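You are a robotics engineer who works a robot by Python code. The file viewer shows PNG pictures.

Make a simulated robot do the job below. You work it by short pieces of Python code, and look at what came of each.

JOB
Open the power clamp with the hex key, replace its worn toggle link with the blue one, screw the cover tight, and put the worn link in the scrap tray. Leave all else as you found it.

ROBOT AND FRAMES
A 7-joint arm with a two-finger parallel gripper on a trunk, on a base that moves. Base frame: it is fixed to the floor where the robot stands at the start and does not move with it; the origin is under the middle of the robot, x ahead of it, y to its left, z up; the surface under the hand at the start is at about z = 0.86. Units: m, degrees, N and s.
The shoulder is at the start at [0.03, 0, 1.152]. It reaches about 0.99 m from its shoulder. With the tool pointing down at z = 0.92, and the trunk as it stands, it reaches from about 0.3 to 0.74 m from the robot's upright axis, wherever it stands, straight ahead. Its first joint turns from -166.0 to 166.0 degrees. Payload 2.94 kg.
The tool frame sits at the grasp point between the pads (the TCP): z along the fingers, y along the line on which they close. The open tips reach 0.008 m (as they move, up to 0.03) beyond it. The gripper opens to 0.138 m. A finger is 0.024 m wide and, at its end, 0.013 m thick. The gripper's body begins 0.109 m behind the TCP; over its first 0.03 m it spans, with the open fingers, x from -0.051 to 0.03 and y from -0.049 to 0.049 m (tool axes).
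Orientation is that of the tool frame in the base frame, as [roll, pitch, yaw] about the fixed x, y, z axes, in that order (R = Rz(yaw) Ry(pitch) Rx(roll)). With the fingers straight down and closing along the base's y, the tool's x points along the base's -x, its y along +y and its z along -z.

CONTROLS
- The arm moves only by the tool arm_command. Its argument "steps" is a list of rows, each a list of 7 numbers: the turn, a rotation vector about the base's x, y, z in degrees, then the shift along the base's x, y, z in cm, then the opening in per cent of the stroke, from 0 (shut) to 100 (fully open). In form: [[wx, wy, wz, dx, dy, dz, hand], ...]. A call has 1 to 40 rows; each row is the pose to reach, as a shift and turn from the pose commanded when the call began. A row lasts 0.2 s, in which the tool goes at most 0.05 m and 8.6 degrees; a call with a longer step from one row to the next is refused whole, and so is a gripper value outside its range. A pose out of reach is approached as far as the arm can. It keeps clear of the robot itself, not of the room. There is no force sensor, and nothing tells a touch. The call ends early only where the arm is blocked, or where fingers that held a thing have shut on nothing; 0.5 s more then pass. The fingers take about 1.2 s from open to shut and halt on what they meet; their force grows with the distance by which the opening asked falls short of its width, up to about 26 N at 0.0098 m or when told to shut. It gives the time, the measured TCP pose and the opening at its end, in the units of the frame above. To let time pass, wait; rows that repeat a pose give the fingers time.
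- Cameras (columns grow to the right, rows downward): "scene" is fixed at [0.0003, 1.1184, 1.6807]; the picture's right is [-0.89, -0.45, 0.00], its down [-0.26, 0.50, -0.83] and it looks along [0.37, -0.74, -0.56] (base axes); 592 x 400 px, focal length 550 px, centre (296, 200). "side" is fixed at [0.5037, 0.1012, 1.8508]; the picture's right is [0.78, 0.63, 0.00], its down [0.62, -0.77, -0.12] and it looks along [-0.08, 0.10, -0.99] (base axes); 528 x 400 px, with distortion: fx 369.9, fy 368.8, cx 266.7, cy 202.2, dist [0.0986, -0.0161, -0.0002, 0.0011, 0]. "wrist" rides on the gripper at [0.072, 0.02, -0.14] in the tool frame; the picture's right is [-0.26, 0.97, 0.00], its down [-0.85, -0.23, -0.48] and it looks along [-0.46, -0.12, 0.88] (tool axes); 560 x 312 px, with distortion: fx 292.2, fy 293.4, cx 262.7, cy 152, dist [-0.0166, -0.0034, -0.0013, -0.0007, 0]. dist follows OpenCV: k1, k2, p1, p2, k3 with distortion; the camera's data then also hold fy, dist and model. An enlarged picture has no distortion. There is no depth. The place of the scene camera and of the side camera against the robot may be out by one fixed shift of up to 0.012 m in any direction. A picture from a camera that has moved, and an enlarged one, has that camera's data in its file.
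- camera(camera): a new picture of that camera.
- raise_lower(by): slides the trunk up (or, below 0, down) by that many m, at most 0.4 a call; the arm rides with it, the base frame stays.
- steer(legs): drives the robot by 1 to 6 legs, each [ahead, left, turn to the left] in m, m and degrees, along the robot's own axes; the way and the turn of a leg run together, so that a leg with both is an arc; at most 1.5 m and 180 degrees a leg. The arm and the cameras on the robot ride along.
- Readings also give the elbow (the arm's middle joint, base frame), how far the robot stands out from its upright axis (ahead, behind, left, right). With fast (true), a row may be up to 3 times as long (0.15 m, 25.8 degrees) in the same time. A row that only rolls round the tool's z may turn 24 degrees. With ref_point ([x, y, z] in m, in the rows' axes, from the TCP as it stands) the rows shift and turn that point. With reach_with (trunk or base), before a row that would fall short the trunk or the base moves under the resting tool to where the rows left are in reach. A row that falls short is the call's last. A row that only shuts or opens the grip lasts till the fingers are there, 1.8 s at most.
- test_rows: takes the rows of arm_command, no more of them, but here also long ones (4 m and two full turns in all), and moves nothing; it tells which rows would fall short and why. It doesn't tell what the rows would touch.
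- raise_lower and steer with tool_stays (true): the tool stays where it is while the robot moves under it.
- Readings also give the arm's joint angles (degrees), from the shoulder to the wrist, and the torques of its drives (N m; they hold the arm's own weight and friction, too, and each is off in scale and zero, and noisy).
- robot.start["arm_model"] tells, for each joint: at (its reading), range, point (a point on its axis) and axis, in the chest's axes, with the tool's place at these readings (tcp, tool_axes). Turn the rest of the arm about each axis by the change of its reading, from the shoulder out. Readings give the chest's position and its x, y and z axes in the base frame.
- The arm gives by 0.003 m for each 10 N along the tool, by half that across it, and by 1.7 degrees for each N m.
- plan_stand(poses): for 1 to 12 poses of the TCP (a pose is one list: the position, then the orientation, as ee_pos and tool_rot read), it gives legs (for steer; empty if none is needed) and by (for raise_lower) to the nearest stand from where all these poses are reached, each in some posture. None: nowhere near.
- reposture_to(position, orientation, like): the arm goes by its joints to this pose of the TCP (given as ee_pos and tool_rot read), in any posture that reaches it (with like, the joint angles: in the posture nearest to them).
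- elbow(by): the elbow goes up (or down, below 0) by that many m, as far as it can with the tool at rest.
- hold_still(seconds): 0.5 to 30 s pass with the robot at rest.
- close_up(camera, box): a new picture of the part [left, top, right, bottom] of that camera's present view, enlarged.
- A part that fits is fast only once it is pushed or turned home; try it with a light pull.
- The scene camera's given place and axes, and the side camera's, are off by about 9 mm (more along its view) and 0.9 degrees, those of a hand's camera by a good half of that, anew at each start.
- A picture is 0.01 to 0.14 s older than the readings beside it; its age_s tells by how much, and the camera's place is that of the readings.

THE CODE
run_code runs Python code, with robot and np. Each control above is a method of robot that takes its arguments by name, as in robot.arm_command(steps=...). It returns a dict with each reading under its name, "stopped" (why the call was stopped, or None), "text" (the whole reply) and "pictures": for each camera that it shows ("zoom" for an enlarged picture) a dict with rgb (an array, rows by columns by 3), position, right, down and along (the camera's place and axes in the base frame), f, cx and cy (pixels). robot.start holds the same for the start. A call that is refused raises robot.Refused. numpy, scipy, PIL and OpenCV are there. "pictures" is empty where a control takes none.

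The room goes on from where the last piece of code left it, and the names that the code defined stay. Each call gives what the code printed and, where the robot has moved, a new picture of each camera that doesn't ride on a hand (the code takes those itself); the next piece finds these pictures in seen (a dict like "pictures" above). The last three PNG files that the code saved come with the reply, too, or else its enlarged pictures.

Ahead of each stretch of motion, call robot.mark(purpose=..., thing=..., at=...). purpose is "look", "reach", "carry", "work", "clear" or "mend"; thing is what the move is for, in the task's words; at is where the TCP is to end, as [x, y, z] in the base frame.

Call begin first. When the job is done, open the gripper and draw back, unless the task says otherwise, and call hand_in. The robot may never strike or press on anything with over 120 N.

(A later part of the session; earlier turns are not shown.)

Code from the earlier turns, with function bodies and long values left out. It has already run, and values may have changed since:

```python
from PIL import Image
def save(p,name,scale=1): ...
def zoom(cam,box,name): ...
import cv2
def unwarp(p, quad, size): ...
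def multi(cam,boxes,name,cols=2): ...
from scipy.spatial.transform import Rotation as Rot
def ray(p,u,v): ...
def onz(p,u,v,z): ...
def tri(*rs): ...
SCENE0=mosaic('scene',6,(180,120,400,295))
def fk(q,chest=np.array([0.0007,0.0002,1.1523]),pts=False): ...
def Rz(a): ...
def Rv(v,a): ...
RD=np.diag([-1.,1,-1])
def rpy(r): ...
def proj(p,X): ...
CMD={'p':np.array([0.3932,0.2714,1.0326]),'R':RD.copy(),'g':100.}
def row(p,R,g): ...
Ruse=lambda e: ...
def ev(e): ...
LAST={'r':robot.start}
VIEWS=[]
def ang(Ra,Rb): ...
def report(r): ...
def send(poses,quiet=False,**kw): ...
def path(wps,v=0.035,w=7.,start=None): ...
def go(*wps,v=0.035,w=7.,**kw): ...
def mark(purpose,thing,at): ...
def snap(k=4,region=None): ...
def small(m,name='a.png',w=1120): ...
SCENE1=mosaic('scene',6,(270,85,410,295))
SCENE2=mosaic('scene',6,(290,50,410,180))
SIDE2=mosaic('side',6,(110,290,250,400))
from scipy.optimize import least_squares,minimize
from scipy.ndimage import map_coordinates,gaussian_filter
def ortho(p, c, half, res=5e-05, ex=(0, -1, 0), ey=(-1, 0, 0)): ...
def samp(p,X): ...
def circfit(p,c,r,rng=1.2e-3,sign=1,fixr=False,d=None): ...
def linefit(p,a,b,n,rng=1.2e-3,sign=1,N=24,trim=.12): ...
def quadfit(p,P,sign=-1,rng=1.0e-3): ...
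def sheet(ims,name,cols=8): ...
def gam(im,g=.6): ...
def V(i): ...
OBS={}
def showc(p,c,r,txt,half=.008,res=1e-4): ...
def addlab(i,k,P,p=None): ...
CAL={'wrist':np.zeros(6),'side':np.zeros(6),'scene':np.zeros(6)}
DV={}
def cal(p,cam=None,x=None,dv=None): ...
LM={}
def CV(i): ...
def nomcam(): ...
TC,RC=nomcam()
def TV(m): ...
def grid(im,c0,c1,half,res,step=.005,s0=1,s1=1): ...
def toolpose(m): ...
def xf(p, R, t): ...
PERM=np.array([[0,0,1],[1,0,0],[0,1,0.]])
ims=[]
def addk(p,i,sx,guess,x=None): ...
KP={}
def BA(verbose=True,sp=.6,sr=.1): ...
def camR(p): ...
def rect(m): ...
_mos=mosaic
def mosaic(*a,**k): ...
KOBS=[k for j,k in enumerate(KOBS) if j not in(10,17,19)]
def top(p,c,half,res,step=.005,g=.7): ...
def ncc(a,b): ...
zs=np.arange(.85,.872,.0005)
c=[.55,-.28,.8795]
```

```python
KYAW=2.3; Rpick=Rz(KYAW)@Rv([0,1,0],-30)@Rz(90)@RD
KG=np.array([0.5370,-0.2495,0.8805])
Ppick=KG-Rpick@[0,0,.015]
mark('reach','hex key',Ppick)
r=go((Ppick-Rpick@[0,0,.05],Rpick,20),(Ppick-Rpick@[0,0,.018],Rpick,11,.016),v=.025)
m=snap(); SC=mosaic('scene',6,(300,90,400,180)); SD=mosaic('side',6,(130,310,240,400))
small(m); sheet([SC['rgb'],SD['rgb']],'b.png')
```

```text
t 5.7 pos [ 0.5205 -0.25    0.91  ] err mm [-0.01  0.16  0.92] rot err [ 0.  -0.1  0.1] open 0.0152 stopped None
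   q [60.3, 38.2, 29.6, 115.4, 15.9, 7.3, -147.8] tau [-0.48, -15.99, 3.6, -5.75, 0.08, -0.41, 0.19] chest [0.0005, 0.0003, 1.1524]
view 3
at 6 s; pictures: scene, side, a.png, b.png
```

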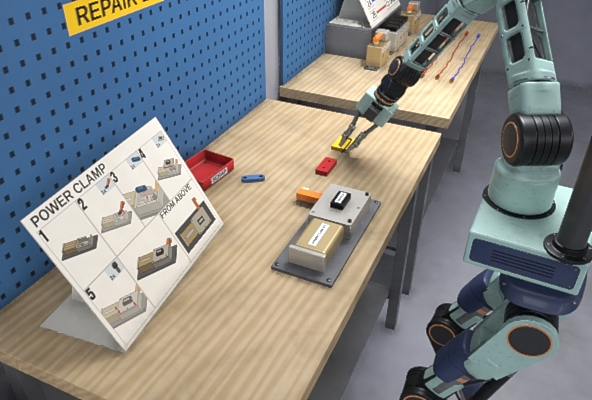

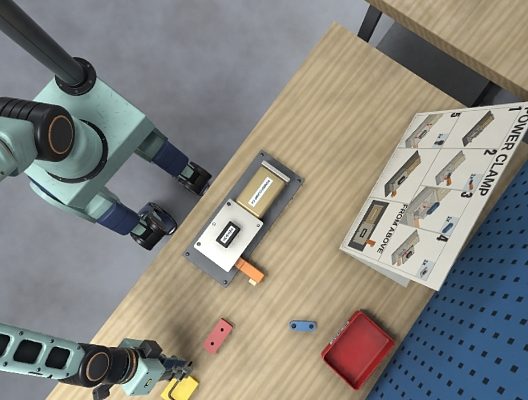

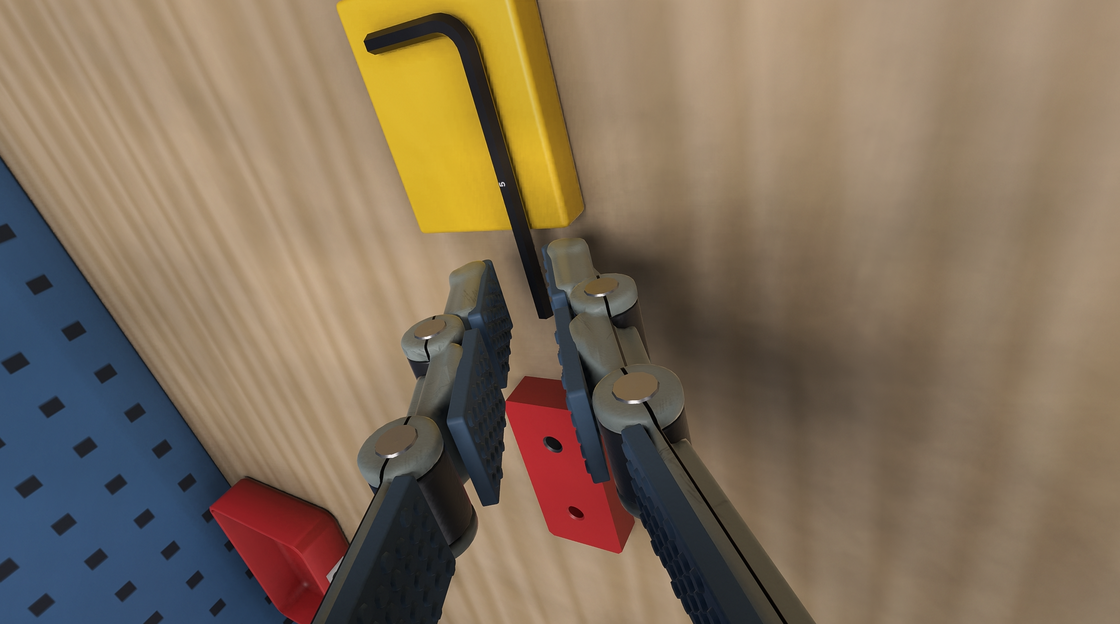

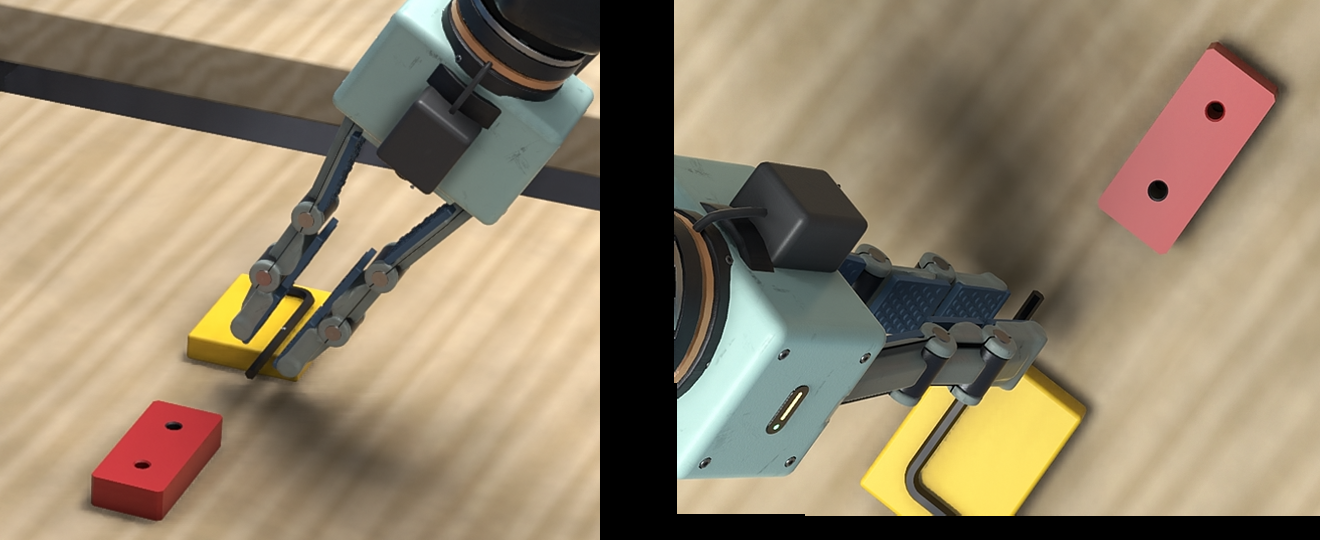

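```python
ims=[]
def addc(i,k,rng=2e-3):
    q=CV(i);c,r_=circfit(q,LM[k],{'d1':.00375,'d2':.00375,'r2':.0043,'l1':.0063}[k],rng=rng);OBS[i,k]=proj(q,c);ims.append(showc(q,c,r_,f'{i} {k} {r_*1e3:.2f}'))
addc(3,'r2')
g=[(0,-22,-13.5),(0,22,-13.5),(1,-23,-53.5),(1,23,-53.5)]
addk(None,3,1,g,.0135); addk(SC,3,-1,g,-.0135); 
def blob(p,c,half=.002):
    for _ in range(3):
        im=ortho(p,c,half,1e-4).astype(float);w_=np.clip(im[...,2]-im[...,0]*.3-110,0,None)*(im[...,2]>im[...,0]-12);n=im.shape[0]//2;yy,xx=np.mgrid[-n:n+1,-n:n+1]
        c=c+np.array([-(yy*w_).sum(),-(xx*w_).sum(),0])/w_.sum()*1e-4
    return c
OBS[2,'k5']=np.array([703.,219]);OBS[3,'k5']=proj(CV(3),blob(CV(3),onz(CV(3),1004,369,.883)));OBS[2,'k5']=proj(CV(2),blob(CV(2),onz(CV(2),703,219,.883),.0012));OBS['side','k5']=proj(CV('side'),blob(CV('side'),np.array([0.5383,-0.2824,0.8832]),.0015))
BA()
sheet(ims,'a.png',9)
def TP(i):
    t,R=toolpose(VIEWS[i]);dv=DV.get(i,np.zeros(6));t0=np.array(VIEWS[i]['read']['ee_pos']);D=Rot.from_rotvec(np.radians(dv[3:])).as_matrix();return t0+D@(t-t0)+dv[:3]*1e-3,D@R
t,R=TP(3);print('tool - cmd',(t-CMD['p'])*1e3); print('key centre under 5 in tool',R.T@(LM['k5']-[0,0,.0025]-t)*1e3)
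sheet([grid(gam(ortho(TV(3),[.012,0,.01],(.04,.04),1.5e-4,(0,1,0),(0,0,-1))),0,.01,(.04,.04),1.5e-4,.005,1,-1),grid(gam(ortho(TV(3),[.035,0,.034],(.04,.055),1.5e-4,(0,1,0),(-1,0,0))),0,.035,(.04,.055),1.5e-4,.005,1,-1),grid(gam(ortho(xf(cal(SC),R,t),[-.012,0,.01],(.04,.04),1.5e-4,(0,1,0),(0,0,-1))),0,.01,(.04,.04),1.5e-4,.005,1,-1)],'b.png')
```

```text
rms 1.4079667864496952 max 10.9819411192035
{'wrist': array([-0.8963, -7.9031,  1.5054,  0.013 ,  0.3597,  0.3007]), 'side': array([ 8.2455,  5.7266,  3.5298, -0.1692, -0.3371,  0.4651]), 'scene': array([-6.181 ,  1.3896, 28.5484,  0.5761,  0.2284, -0.5627])} sd wrist [0.142  0.8659 1.5007 0.0907 0.05   0.0324] sd lm [0.6466 0.4682 1.6521]
{'x': np.float64(13.475546243649205), (0, 0): array([ 82.9466, -32.877 ]), (0, 1): array([ 84.0261, -72.859 ]), (1, 0): array([ 69.0638, -21.3901]), (2, 0): array([ 48.1926, -13.0064]), (2, 1): array([ 49.2419, -52.903 ]), (3, 0): array([ 21.7284, -12.4531]), (3, 1): array([ 22.51  , -52.5135])}
0 [-0.4264  0.2775  0.0956 -0.0383  0.0375 -0.0485]
1 [ 0.166  -0.5717  0.016   0.0343  0.0384 -0.0119]
2 [-0.2701  0.6153 -0.0317  0.0753  0.061  -0.1031]
3 [ 0.4378 -0.2977 -0.0393 -0.0481 -1.0982  0.1363]
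P0 [0.4013 0.1565 0.9147]
P1 [0.398  0.2405 0.9144]
P2 [0.416  0.2412 0.9144]
P3 [0.4194 0.1572 0.9147]
S0 [0.4078 0.0415 0.9329]
S1 [0.406  0.0856 0.9328]
S2 [0.4202 0.0861 0.9327]
S3 [0.4219 0.042  0.9329]
d1 [0.3679 0.062  0.9155]
d2 [0.4576 0.1276 0.9154]
k5 [ 0.5377 -0.2822  0.8818]
l1 [ 0.6827 -0.0135  0.8747]
r2 [ 0.5486 -0.1717  0.8787]
tool - cmd [ 0.3977 -1.6953 -0.1616]
key centre under 5 in tool [30.9778  2.289  33.403 ]
at 6 s; pictures: a.png, b.png
```

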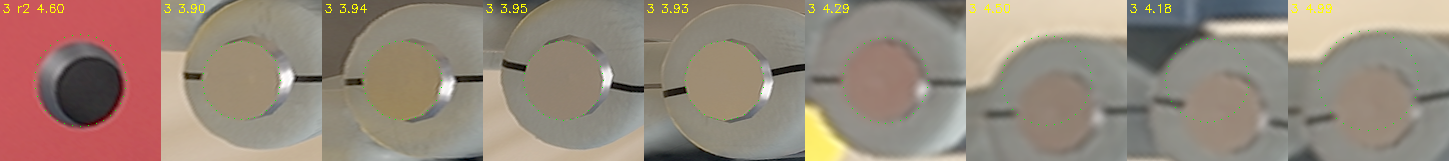

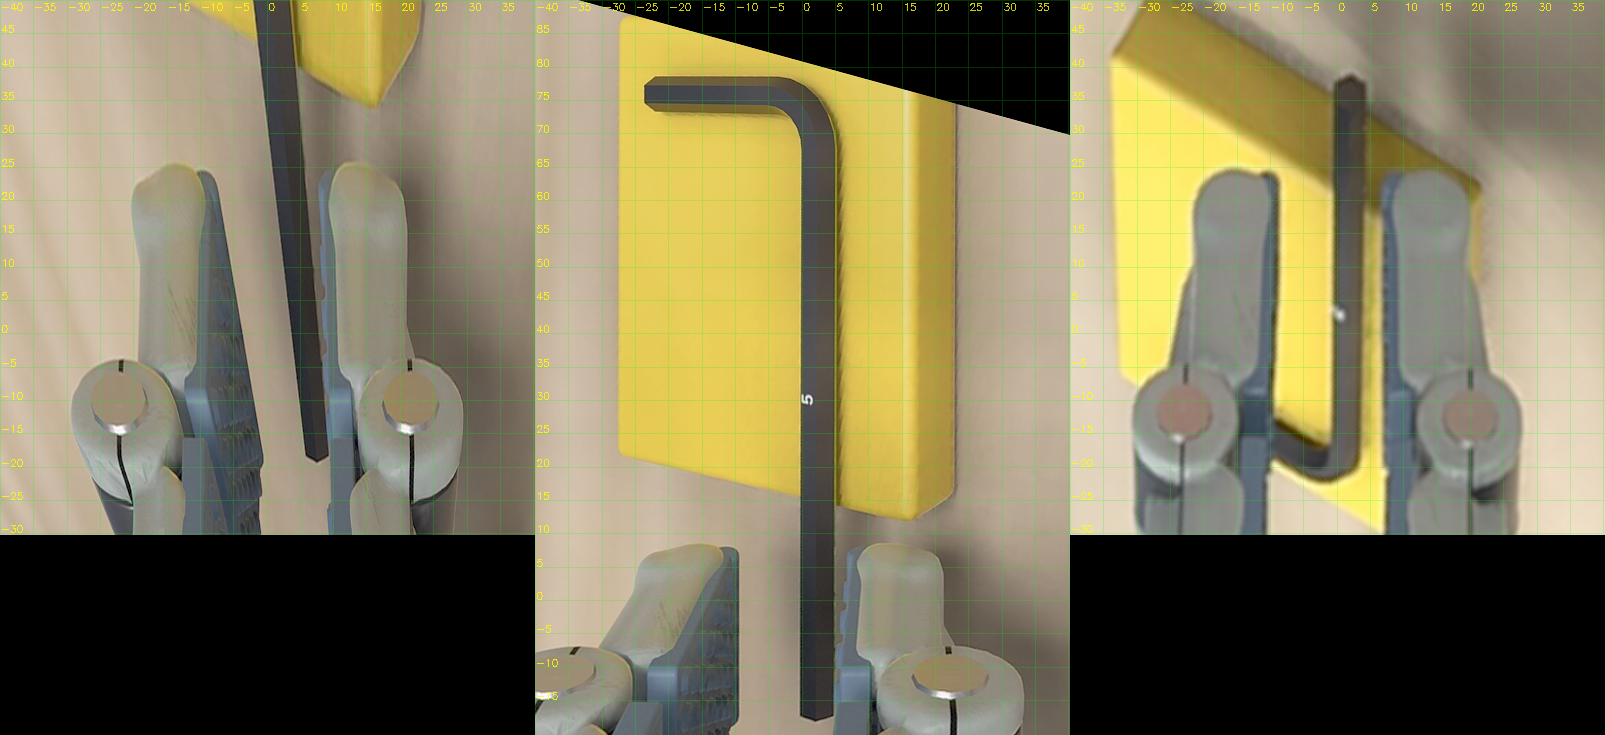

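```python
KOBS=KOBS[:-4];ims=[]
t,R=TP(3); t0,R0_=toolpose(VIEWS[3])
def conv(y,z):
    uv=proj(xf(cal(SC),R,t),[-.012,y*1e-3,z*1e-3]); return onz(xf(xf(cal(SC),R0_,t0),PERM,np.zeros(3)),*uv,-.0135)[:2]*1e3
_cf=circfit
def circfit(p,c,r,rng=1.2e-3,**k): return _cf(p,c,r,rng=min(rng,.5e-3),**k)
addk(SC,3,-1,[(0,*conv(-23,-11.7)),(0,*conv(20.2,-12.5))],-.0135)
circfit=_cf
BA(sp=1.,sr=.15)
for i in(2,3,'side'): ims.append(showc(CV(i),onz(CV(i),*OBS[i,'k5'],.883),.002,str(i)))
sheet(ims,'a.png',9)
for i in range(4):
    t,R=TP(i);print(i,'tool - cmd',(t-VIEWS[i]['cmd'][0])*1e3,np.degrees(Rot.from_matrix(R@VIEWS[i]['cmd'][1].T).as_rotvec()))
print('key centre under 5 in tool',R.T@(LM['k5']-[0,0,.0025]-t)*1e3)
for i,k in OBS:
    e=proj(CV(i),LM[k])-OBS[i,k]
    if abs(e).max()>.4: print(i,k,e)
```

```text
rms 0.5241794282353583 max 3.546492216149204
{'wrist': array([-0.9237, -8.2773,  2.3851, -0.0519,  0.4024,  0.3026]), 'side': array([ 5.808 ,  6.2198,  3.5587, -0.1393, -0.1629,  0.4372]), 'scene': array([-4.8112,  1.5335, 27.652 ,  0.5484,  0.1511, -0.4375])} sd wrist [0.1482 1.2721 2.2412 0.101  0.0528 0.0328] sd lm [0.9278 0.6801 2.5506]
{'x': np.float64(13.239026774737257), (0, 0): array([ 82.9787, -31.9659]), (0, 1): array([ 83.9461, -71.9357]), (1, 0): array([ 69.0788, -20.4879]), (2, 0): array([ 48.2236, -11.9977]), (2, 1): array([ 49.2846, -51.955 ]), (3, 0): array([ 21.455 , -11.6632]), (3, 1): array([ 22.5036, -51.6223])}
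0 [-0.7518  0.5521  0.2743  0.0166  0.0041 -0.0625]
1 [-0.0574 -0.7177 -0.0978  0.0507 -0.0106  0.0119]
2 [-0.3286  0.6017 -0.4113  0.0201 -0.0542 -0.1061]
3 [ 1.0137 -0.3952  0.3469 -0.049   0.0408  0.0737]
P0 [0.4015 0.1568 0.9136]
P1 [0.3983 0.2409 0.9135]
P2 [0.4163 0.2416 0.9135]
P3 [0.4196 0.1575 0.9137]
S0 [0.408  0.0416 0.9317]
S1 [0.4063 0.0858 0.9316]
S2 [0.4204 0.0863 0.9316]
S3 [0.4221 0.0422 0.9317]
d1 [0.3682 0.0621 0.9142]
d2 [0.4579 0.1279 0.9144]
k5 [ 0.5382 -0.2819  0.8808]
l1 [ 0.6832 -0.0132  0.874 ]
r2 [ 0.549  -0.1714  0.8777]
0 tool - cmd [-0.9193  0.7428 -0.4772] [ 0.0313 -0.0461 -0.0223]
1 tool - cmd [-0.8741 -0.5744  0.9675] [ 0.5116 -0.0984  0.1737]
2 tool - cmd [ 1.7866  0.0545 -0.0922] [0.0357 0.2597 0.202 ]
3 tool - cmd [ 0.9512 -1.7928  0.2255] [-0.0707 -0.1829  0.2534]
key centre under 5 in tool [30.5963  2.266  34.5908]
scene S0 [-0.5545  0.189 ]
scene S2 [ 0.5136 -0.0567]
at 6 s; pictures: a.png
```

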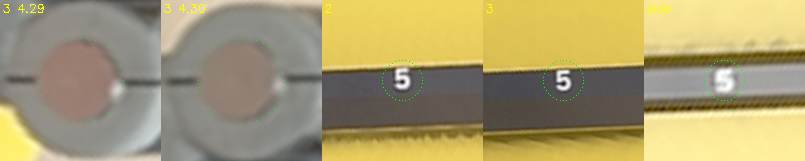

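```python
Ppick=CMD['p']+Rpick@[-.0015,.0022,.0175]
r=go((CMD['p']+Rpick@[-.0015,.0022,.008],None,None),(Ppick,None,None),v=.008)
r=go((None,None,0))
m=snap(); SC=mosaic('scene',6,(300,110,400,180))
small(m); sheet([grid(gam(ortho(TV(m),[.035,0,.017],(.04,.055),1.5e-4,(0,1,0),(-1,0,0))),0,.035,(.04,.055),1.5e-4,.005,1,-1),SC['rgb']],'b.png')
```

```text
t 6.9 pos [ 0.5262 -0.248   0.8933] err mm [-1.09  0.39  0.48] rot err [ 0.  -0.1  0.1] open 0.0152 stopped None
   q [58.9, 40.7, 28.9, 114.7, 15.4, 5.4, -147.4] tau [-0.18, -16.28, 3.85, -5.38, 0.05, -0.58, 0.1] chest [0.0007, 0.0002, 1.1523]
t 7.7 pos [ 0.5261 -0.248   0.8934] err mm [-1.19  0.39  0.58] rot err [ 0.  -0.1  0.1] open 0.0051 stopped None
   q [59.0, 40.7, 28.9, 114.7, 15.4, 5.4, -147.5] tau [-0.92, -15.88, 3.67, -5.62, 0.04, -0.51, 0.16] chest [0.0007, 0.0002, 1.1523]
view 4
at 8 s; pictures: scene, side, a.png, b.png
```

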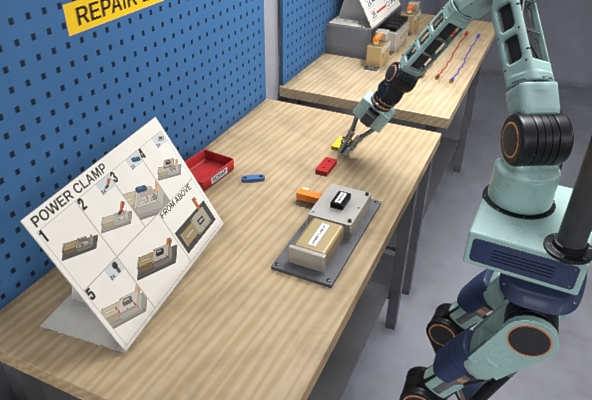

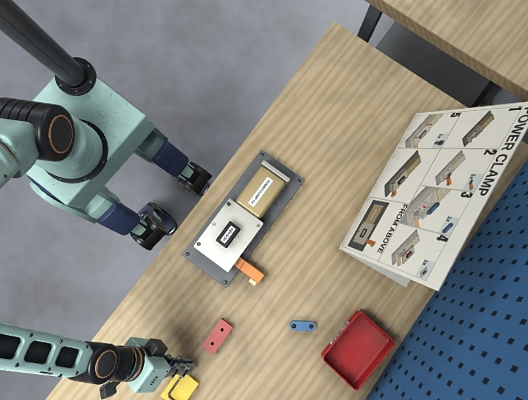

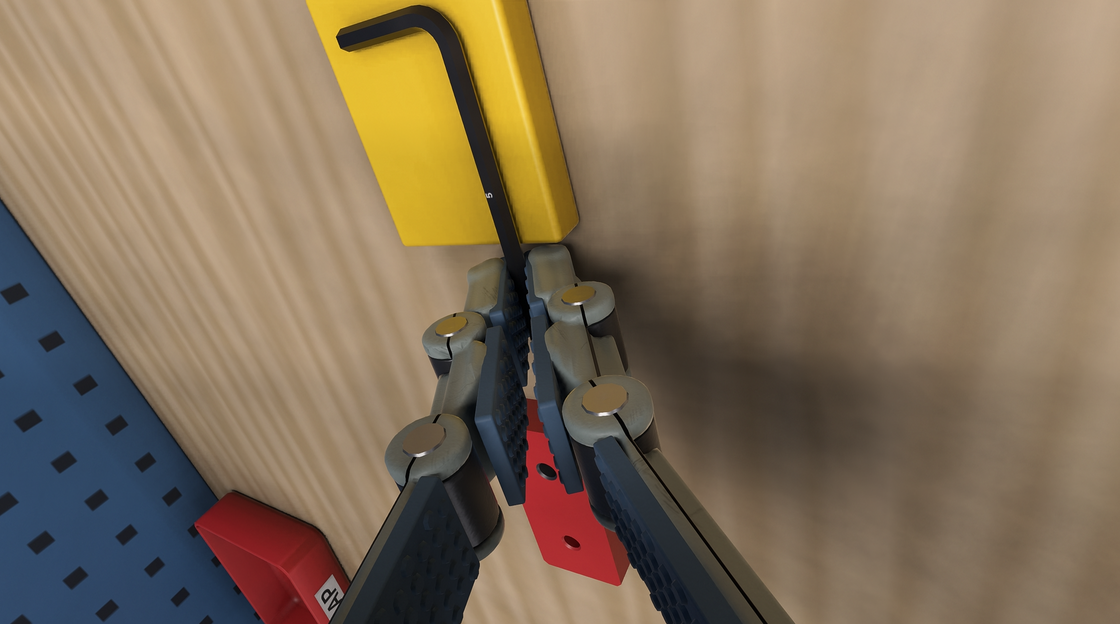

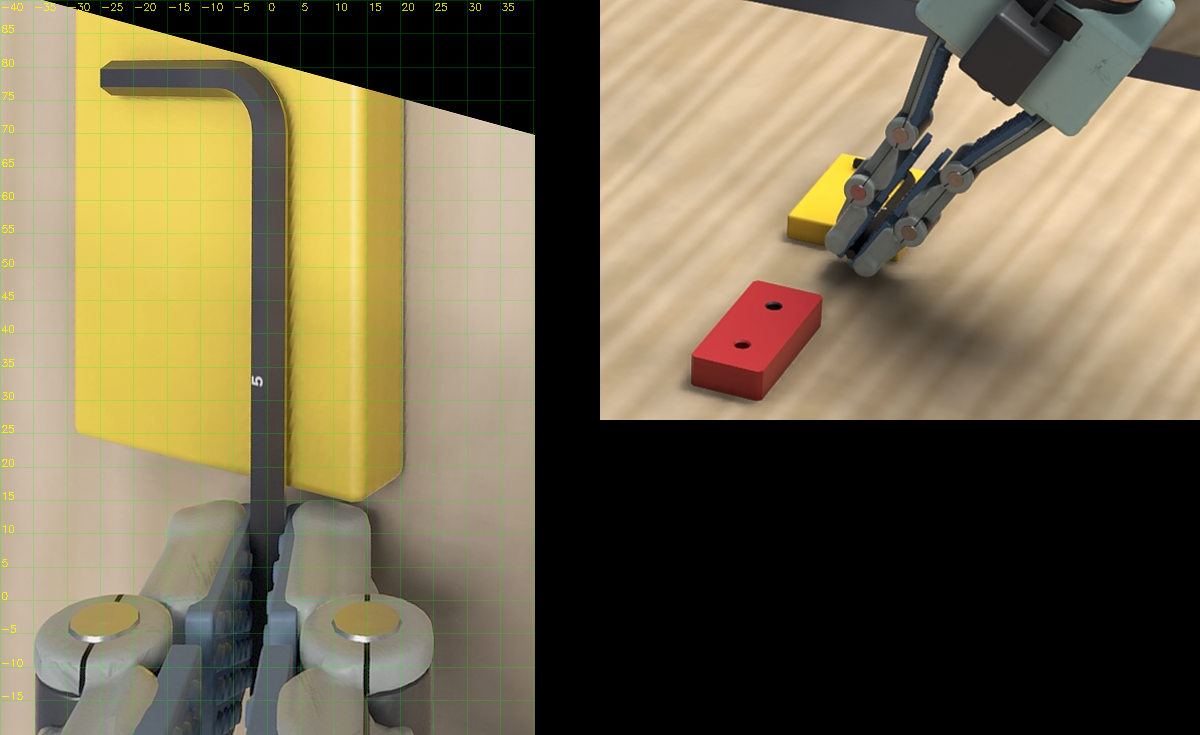

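```python
ims=[]
for k,g in(('sA',(1424,364)),('sB',(831,235))):
    c=onz(CV(1),*g,.9203);print(k,c)
    for i in (0 if k=='sA' else 2,1,'side','scene'): ims.append(top(CV(i),c,.007,4e-5,.002,.45))
sheet(ims,'a.png',4)
TIP=np.array([.0782,-.0303,.0345])
def keypose(tip,e): R=Ruse(e); return np.array(tip)-R@TIP,R
for y in(.002,.122):
    rows=[row(Ppick+[0,0,.04],Rpick,0),row(*keypose([.369,y,.95],-120),0)]+[row(*keypose([.369,y,.917],e),0) for e in range(-120,41,20)]
    print(robot.test_rows(steps=[list(map(float,r)) for r in rows])['text'])
```

```text
sA [0.365  0.1231 0.9203]
sB [0.3704 0.0001 0.9203]
would fall short: row 11 (row 11: joint 4 at its end (1 is at the shoulder); short by 0.023 m and 19.0 degrees; the last pose is in reach with the trunk moved by -0.25 m; with reach_with the robot looks for a place from which the rows are in reach)
every row is in reach
at 8 s; pictures: scene, side, a.png
```

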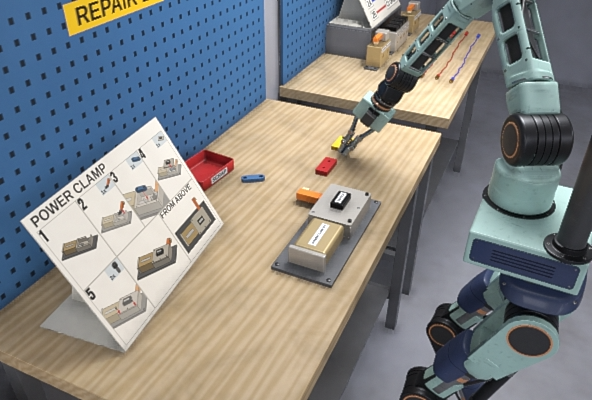

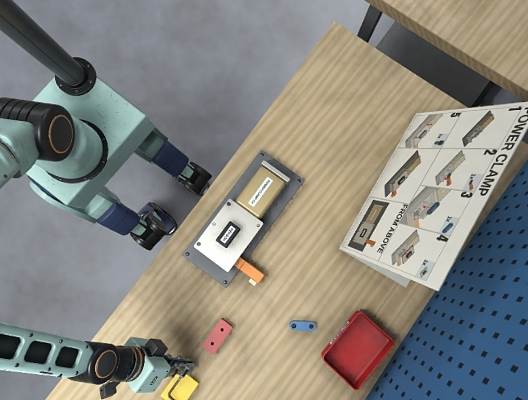

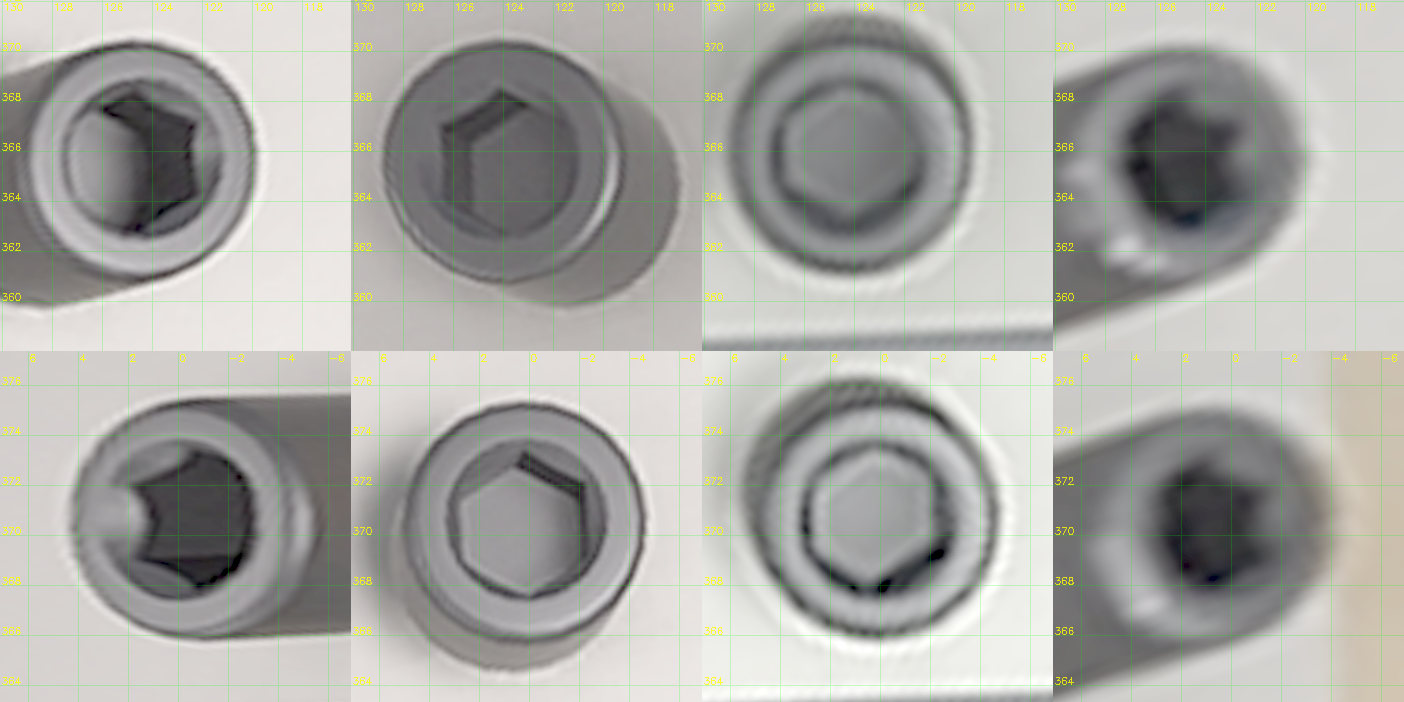

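```python
SA=np.array([.3657,.1243,.9207]);SB=np.array([.3706,.0002,.9207])
def test(poses):
    t=robot.test_rows(steps=[[float(x) for x in row(*c)] for c in poses[:40]])['text'];print(t);return t.startswith('every')
E=-117.7
p1,R1=keypose(SB+[0,0,.014],E)
ps=path([(Ppick+[0,0,.012],None,None,.012),(Ppick+[-.005,.005,.045],None,None),(p1+[0.005,-.02,.03],R1,None),(p1,R1,None,.015)])
if test(ps):
    mark('carry','hex key to the cover screw',p1); r=send(ps)
    m=snap(); SC=mosaic('scene',6,(290,140,400,230)); SD=mosaic('side',6,(180,190,280,290))
    small(m); sheet([SC['rgb'],SD['rgb']],'b.png')
```

```text
every row is in reach
t 12.1 pos [0.4201 0.0631 0.979 ] err mm [0.11 0.51 0.81] rot err [-0.13 -0.04  0.1 ] open 0.0 stopped None
   q [6.7, 56.1, 3.9, 76.1, 18.6, 104.0, -70.4] tau [-0.95, -21.15, 1.13, -5.57, 0.59, 1.69, 0.14] chest [0.0006, 0.0001, 1.152]
view 5
at 12 s; pictures: scene, side, a.png, b.png
```

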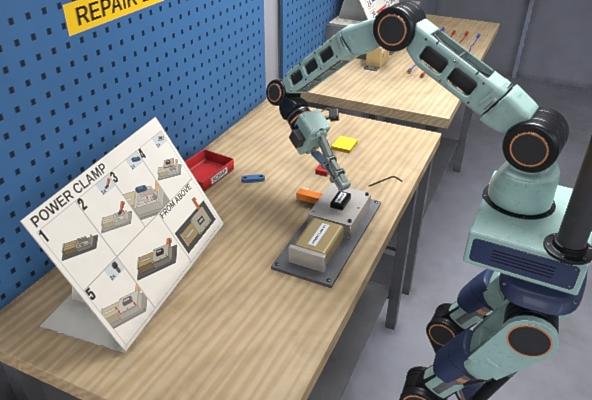

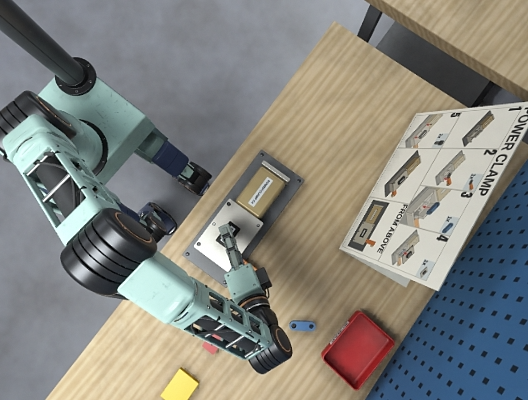

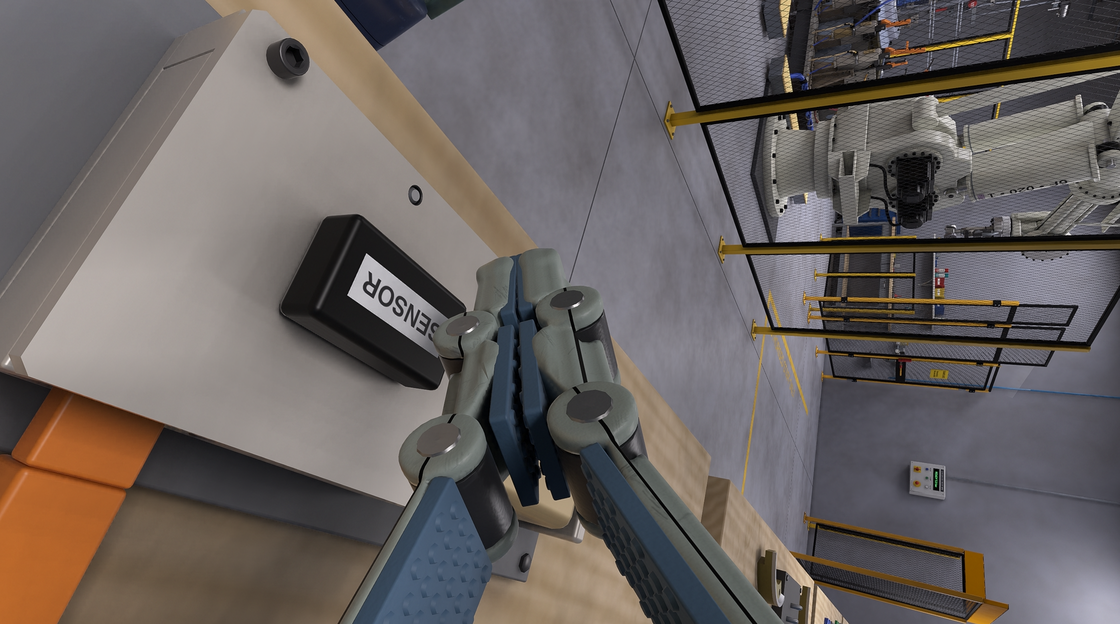

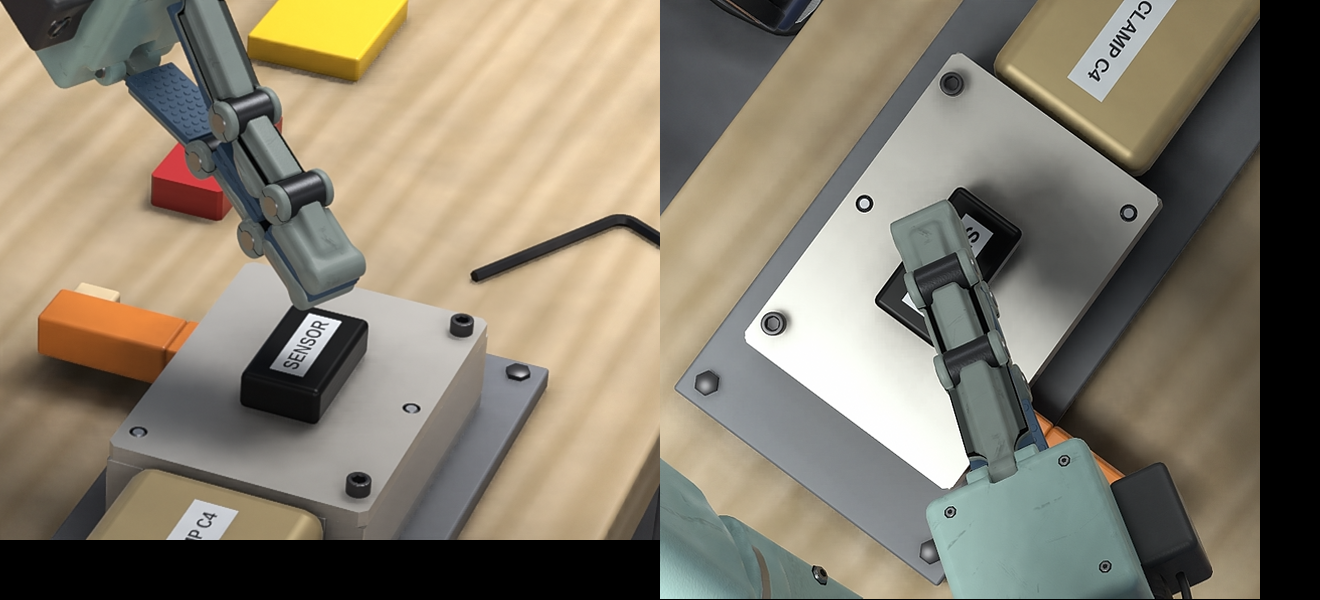

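```python
print(r['text'])
SC5=mosaic('scene',6,(340,145,440,215)); SD5=mosaic('side',6,(90,230,200,340))
sheet([SC5['rgb'],SD5['rgb'],top(cal(SC5),[.34,-.17,.8645],.08,3e-4,.01)],'a.png')
sheet([grid(gam(ortho(TV(i),[.0115,0,-.02],(.035,.055),1.3e-4,(0,1,0),(0,0,-1)),.5),0,-.02,(.035,.055),1.3e-4,.005,1,-1) for i in(3,4,5)],'b.png')
```

```text
clock: 12.1
ee_pos: [0.4201, 0.0631, 0.979]
tool_rot: [120.1, -0.1, -117.6]
opening: 0.0
joint angles: [6.7, 56.1, 3.9, 76.1, 18.6, 104.0, -70.4]
joint torques: [-0.95, -21.15, 1.13, -5.57, 0.59, 1.69, 0.14]
elbow: [0.3457, -0.0355, 1.3259]
joints allow a turn about the tool's z of: [260.0, -150.0]
trunk travel left (down, up): [-0.373, 0.081]
robot x, y, heading: [-0.0011, 0.0005, -0.1]
stands out: [0.686, 0.283, 0.283, 0.283]
chest position: [0.0006, 0.0001, 1.152]
chest axes: [[1.0, 0.0, 0.0001], [0.0, 1.0, 0.0001], [-0.0001, -0.0001, 1.0]]
at 12 s; pictures: a.png, b.png
```

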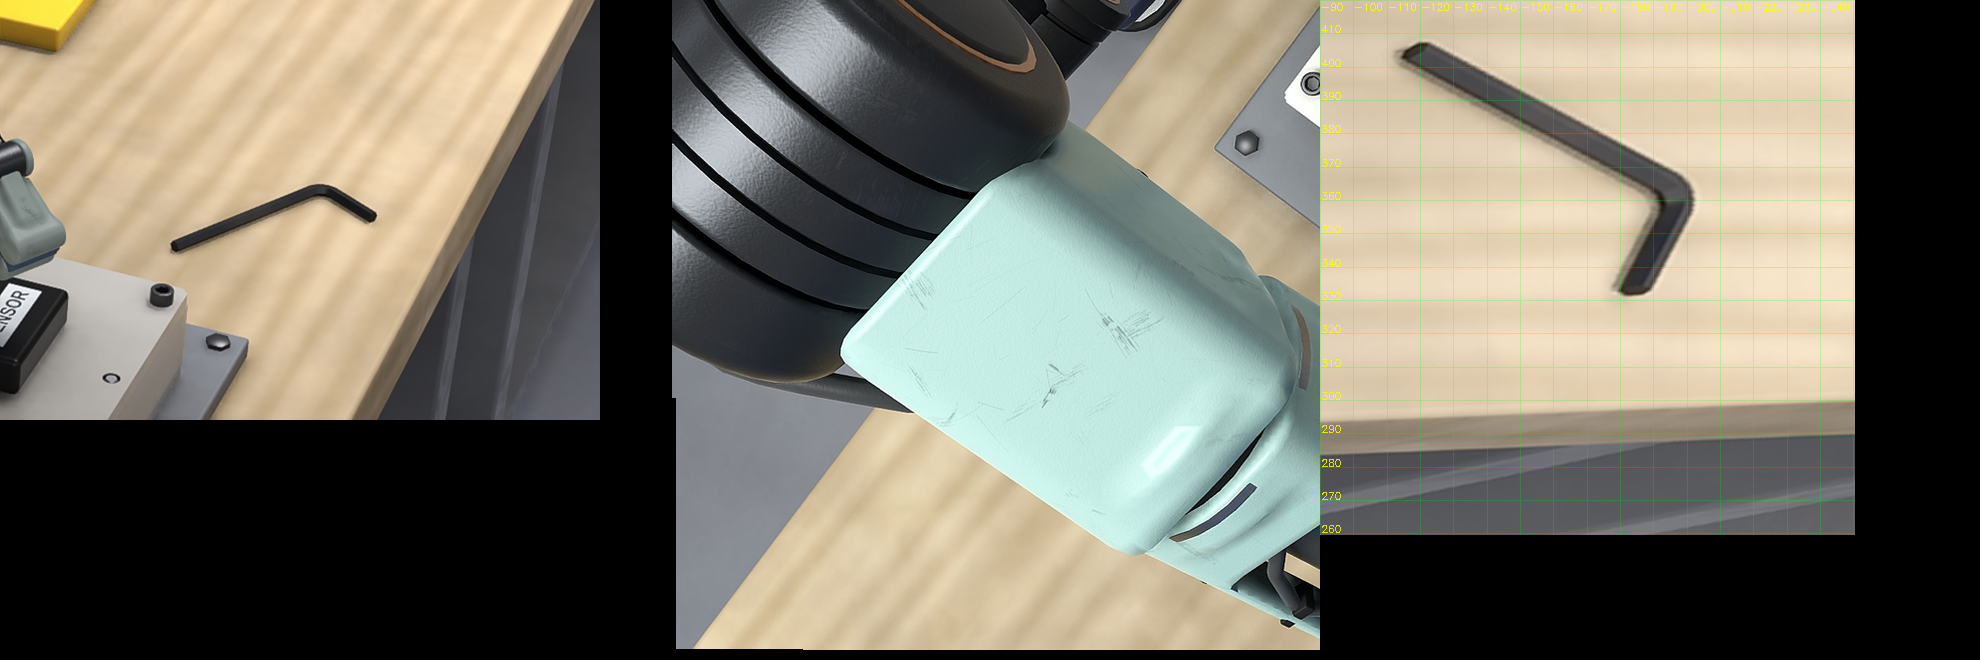

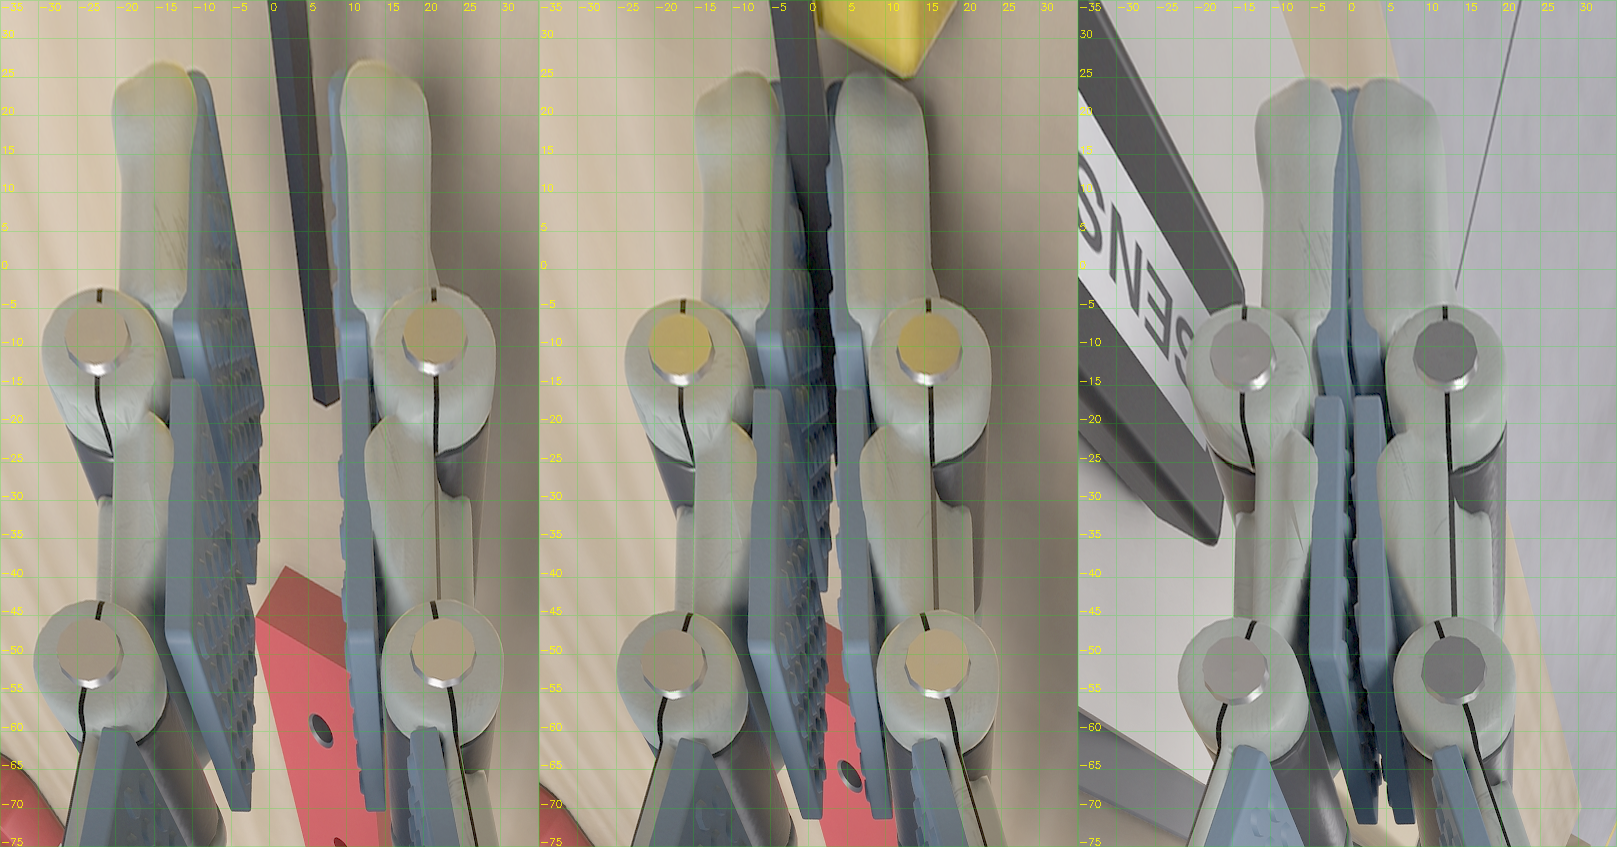

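```python
ims=[]
q=CV(5)
c,r_=circfit(q,onz(q,831,390,LM['d1'][2]),.00375);OBS[5,'d1']=proj(q,c);ims.append(showc(q,c,r_,f'{r_*1e3:.2f}'))
def sock(q,c,rng=.5e-3):
    c,r_=circfit(q,c,.00315,rng=rng,sign=0,fixr=True);ims.append(showc(q,c,r_,'s',.006,7.5e-5));return c
OBS[5,'sB']=proj(q,sock(q,onz(q,586,114,.9207)))
for i,k,c in((0,'sA',SA),(1,'sA',SA),(1,'sB',SB),(2,'sB',SB)): OBS[i,k]=proj(CV(i),sock(CV(i),c))
P=[onz(q,*uv,LM['S0'][2]) for uv in[(732,506),(694,589)]]
d=LM['S1']-LM['S0'];n=np.cross(d,[0,0,1]);n/=np.linalg.norm(n);u=d/np.linalg.norm(d)
L=[linefit(q,P[0],P[0]+d*.6,-n,sign=-1),linefit(q,P[0],P[1],-u,sign=-1),linefit(q,P[1],P[1]+d*.6,n,sign=-1)];L=[(a,(b-a)/np.linalg.norm(b-a)) for a,b in L]
OBS[5,'S0']=proj(q,tri(L[0],L[1])[0]);OBS[5,'S3']=proj(q,tri(L[2],L[1])[0])
addc(4,'r2')
BA(sp=.7,sr=.12)
sheet(ims,'a.png',9)
SC=mosaic('scene',6,(300,125,400,190))
sheet([top(cal(p),[.55,-.22,.877],(.13,.06),4e-4,.02) for p in(SCENE2,SC)],'b.png')
```

```text
rms 0.7660872473968383 max 5.437505101886996
{'wrist': array([-0.9643, -9.218 ,  3.9906, -0.1717,  0.4113,  0.3356]), 'side': array([ 4.4496,  7.07  ,  5.0854, -0.125 , -0.0816,  0.4143]), 'scene': array([-2.6311,  1.8421, 31.0752,  0.5529,  0.0574, -0.3298])} sd wrist [0.1429 0.4323 0.6761 0.0865 0.0508 0.0323] sd lm [0.3778 0.4236 0.8122]
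{'x': np.float64(13.327015982308367), (0, 0): array([ 82.6986, -30.6026]), (0, 1): array([ 83.5063, -70.3656]), (1, 0): array([ 68.8135, -19.2146]), (2, 0): array([ 48.0674, -10.7134]), (2, 1): array([ 49.1369, -50.501 ]), (3, 0): array([ 21.3794, -10.4584]), (3, 1): array([ 22.4402, -50.1416])}
0 [-0.6612 -0.0725  0.8043  0.0493  0.007  -0.0387]
1 [ 0.0437 -1.1161  0.3388  0.05   -0.0222  0.0347]
2 [-0.3504  0.1662 -0.6307  0.0941 -0.13   -0.0481]
3 [ 0.7772 -0.3489  0.3362 -0.0529  0.0148  0.0405]
4 [ 0.1245  0.1309  0.2841  0.0119 -0.0043 -0.0033]
5 [ 0.0136  1.8389 -2.2437 -0.6525  0.1877 -0.1275]
P0 [0.4019 0.1564 0.9129]
P1 [0.3986 0.2404 0.913 ]
P2 [0.4166 0.2411 0.913 ]
P3 [0.42   0.1571 0.913 ]
S0 [0.4084 0.0414 0.9309]
S1 [0.4066 0.0854 0.9307]
S2 [0.4207 0.086  0.9308]
S3 [0.4224 0.0419 0.9309]
d1 [0.3687 0.0618 0.9132]
d2 [0.4582 0.1275 0.9137]
k5 [ 0.5386 -0.2817  0.8798]
l1 [ 0.6832 -0.0133  0.8737]
r2 [ 0.5494 -0.1715  0.8768]
sA [0.3662 0.1239 0.9191]
sB [ 0.3711 -0.0002  0.9189]
at 12 s; pictures: a.png, b.png
```

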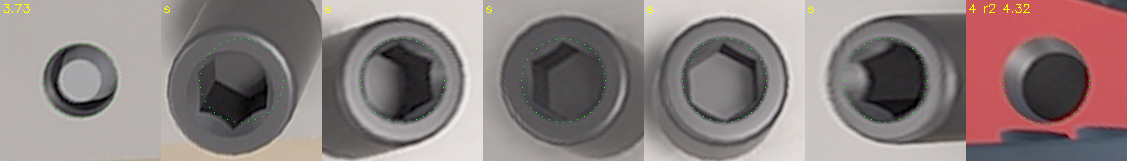

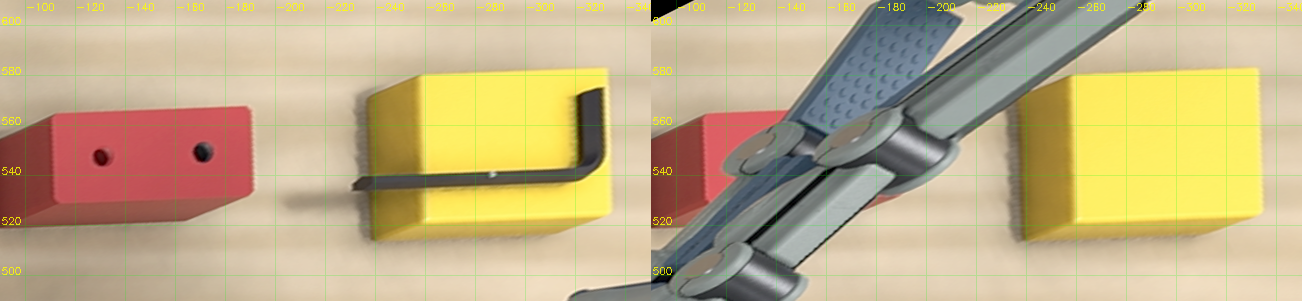

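```python
ims=[]
OBS[5,'sB']=proj(q,sock(q,onz(q,*OBS[5,'sB'],.9207)+[-.0008,.0008,0],.2e-3))
BA(sp=.7,sr=.12)
def k5(i):
    q=CV(i);return blob(q,onz(q,*{3:(1004,369),4:(978,391)}[i],LM['k5'][2]))
print(k5(3),k5(4))
for i in(3,4):
    t,R=TP(i);print(i,R.T@(LM['k5']-[0,0,.0025]-t)*1e3)
zt=LM['k5'][2]
sheet([top(CV(i),[.555,-.285,zt-.005],(.06,.035),1.5e-4,.005,.5) for i in(3,4)]+ims,'a.png',2)
Image.fromarray(gam(cv2.resize(VIEWS[4]['rgb'][440:800,880:1200],None,fx=2.5,fy=2.5,interpolation=cv2.INTER_CUBIC),.45)).save('b.png')
```

```text
rms 0.5282506059727011 max 3.515506975011533
{'wrist': array([-0.9312, -8.7589,  3.3862, -0.0595,  0.406 ,  0.2999]), 'side': array([ 6.1528,  7.154 ,  4.753 , -0.1105, -0.1913,  0.4278]), 'scene': array([-4.9054,  1.951 , 29.1533,  0.544 ,  0.1569, -0.4714])} sd wrist [0.1384 0.4013 0.6179 0.0814 0.0488 0.0312] sd lm [0.3719 0.3937 0.73  ]
{'x': np.float64(13.22070903831996), (0, 0): array([ 82.9186, -30.9395]), (0, 1): array([ 83.8761, -70.8863]), (1, 0): array([ 69.0293, -19.4686]), (2, 0): array([ 48.194 , -10.9742]), (2, 1): array([ 49.2546, -50.9057]), (3, 0): array([ 21.4388, -10.6662]), (3, 1): array([ 22.4884, -50.5767])}
0 [-0.5859  0.179   0.414   0.0012  0.0433 -0.0511]
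1 [ 0.1668 -1.0193  0.0619  0.0407  0.0188  0.0185]
2 [-0.3708  0.4504 -0.2715  0.0164 -0.0157 -0.0943]
3 [ 0.6965 -0.5035  0.392  -0.0548  0.0425  0.0792]
4 [ 0.0698  0.1008  0.1927  0.0083 -0.0028 -0.0015]
5 [-0.061   0.5964 -0.8877  0.0345 -0.0812 -0.0391]
P0 [0.4017 0.1564 0.9128]
P1 [0.3984 0.2406 0.9127]
P2 [0.4164 0.2412 0.9127]
P3 [0.4198 0.1572 0.9129]
S0 [0.4082 0.0413 0.9309]
S1 [0.4065 0.0854 0.9308]
S2 [0.4206 0.086  0.9308]
S3 [0.4223 0.0419 0.9309]
d1 [0.3684 0.0618 0.9134]
d2 [0.458  0.1275 0.9135]
k5 [ 0.5384 -0.2819  0.88  ]
l1 [ 0.6832 -0.0134  0.8731]
r2 [ 0.5491 -0.1715  0.8769]
sA [0.3659 0.1239 0.9192]
sB [ 0.3708 -0.0001  0.9195]
[ 0.5384 -0.2819  0.88  ] [ 0.5382 -0.282   0.88  ]
3 [30.5668  2.264  35.5456]
4 [33.6061 -0.1169 17.8683]
at 12 s; pictures: a.png, b.png
```

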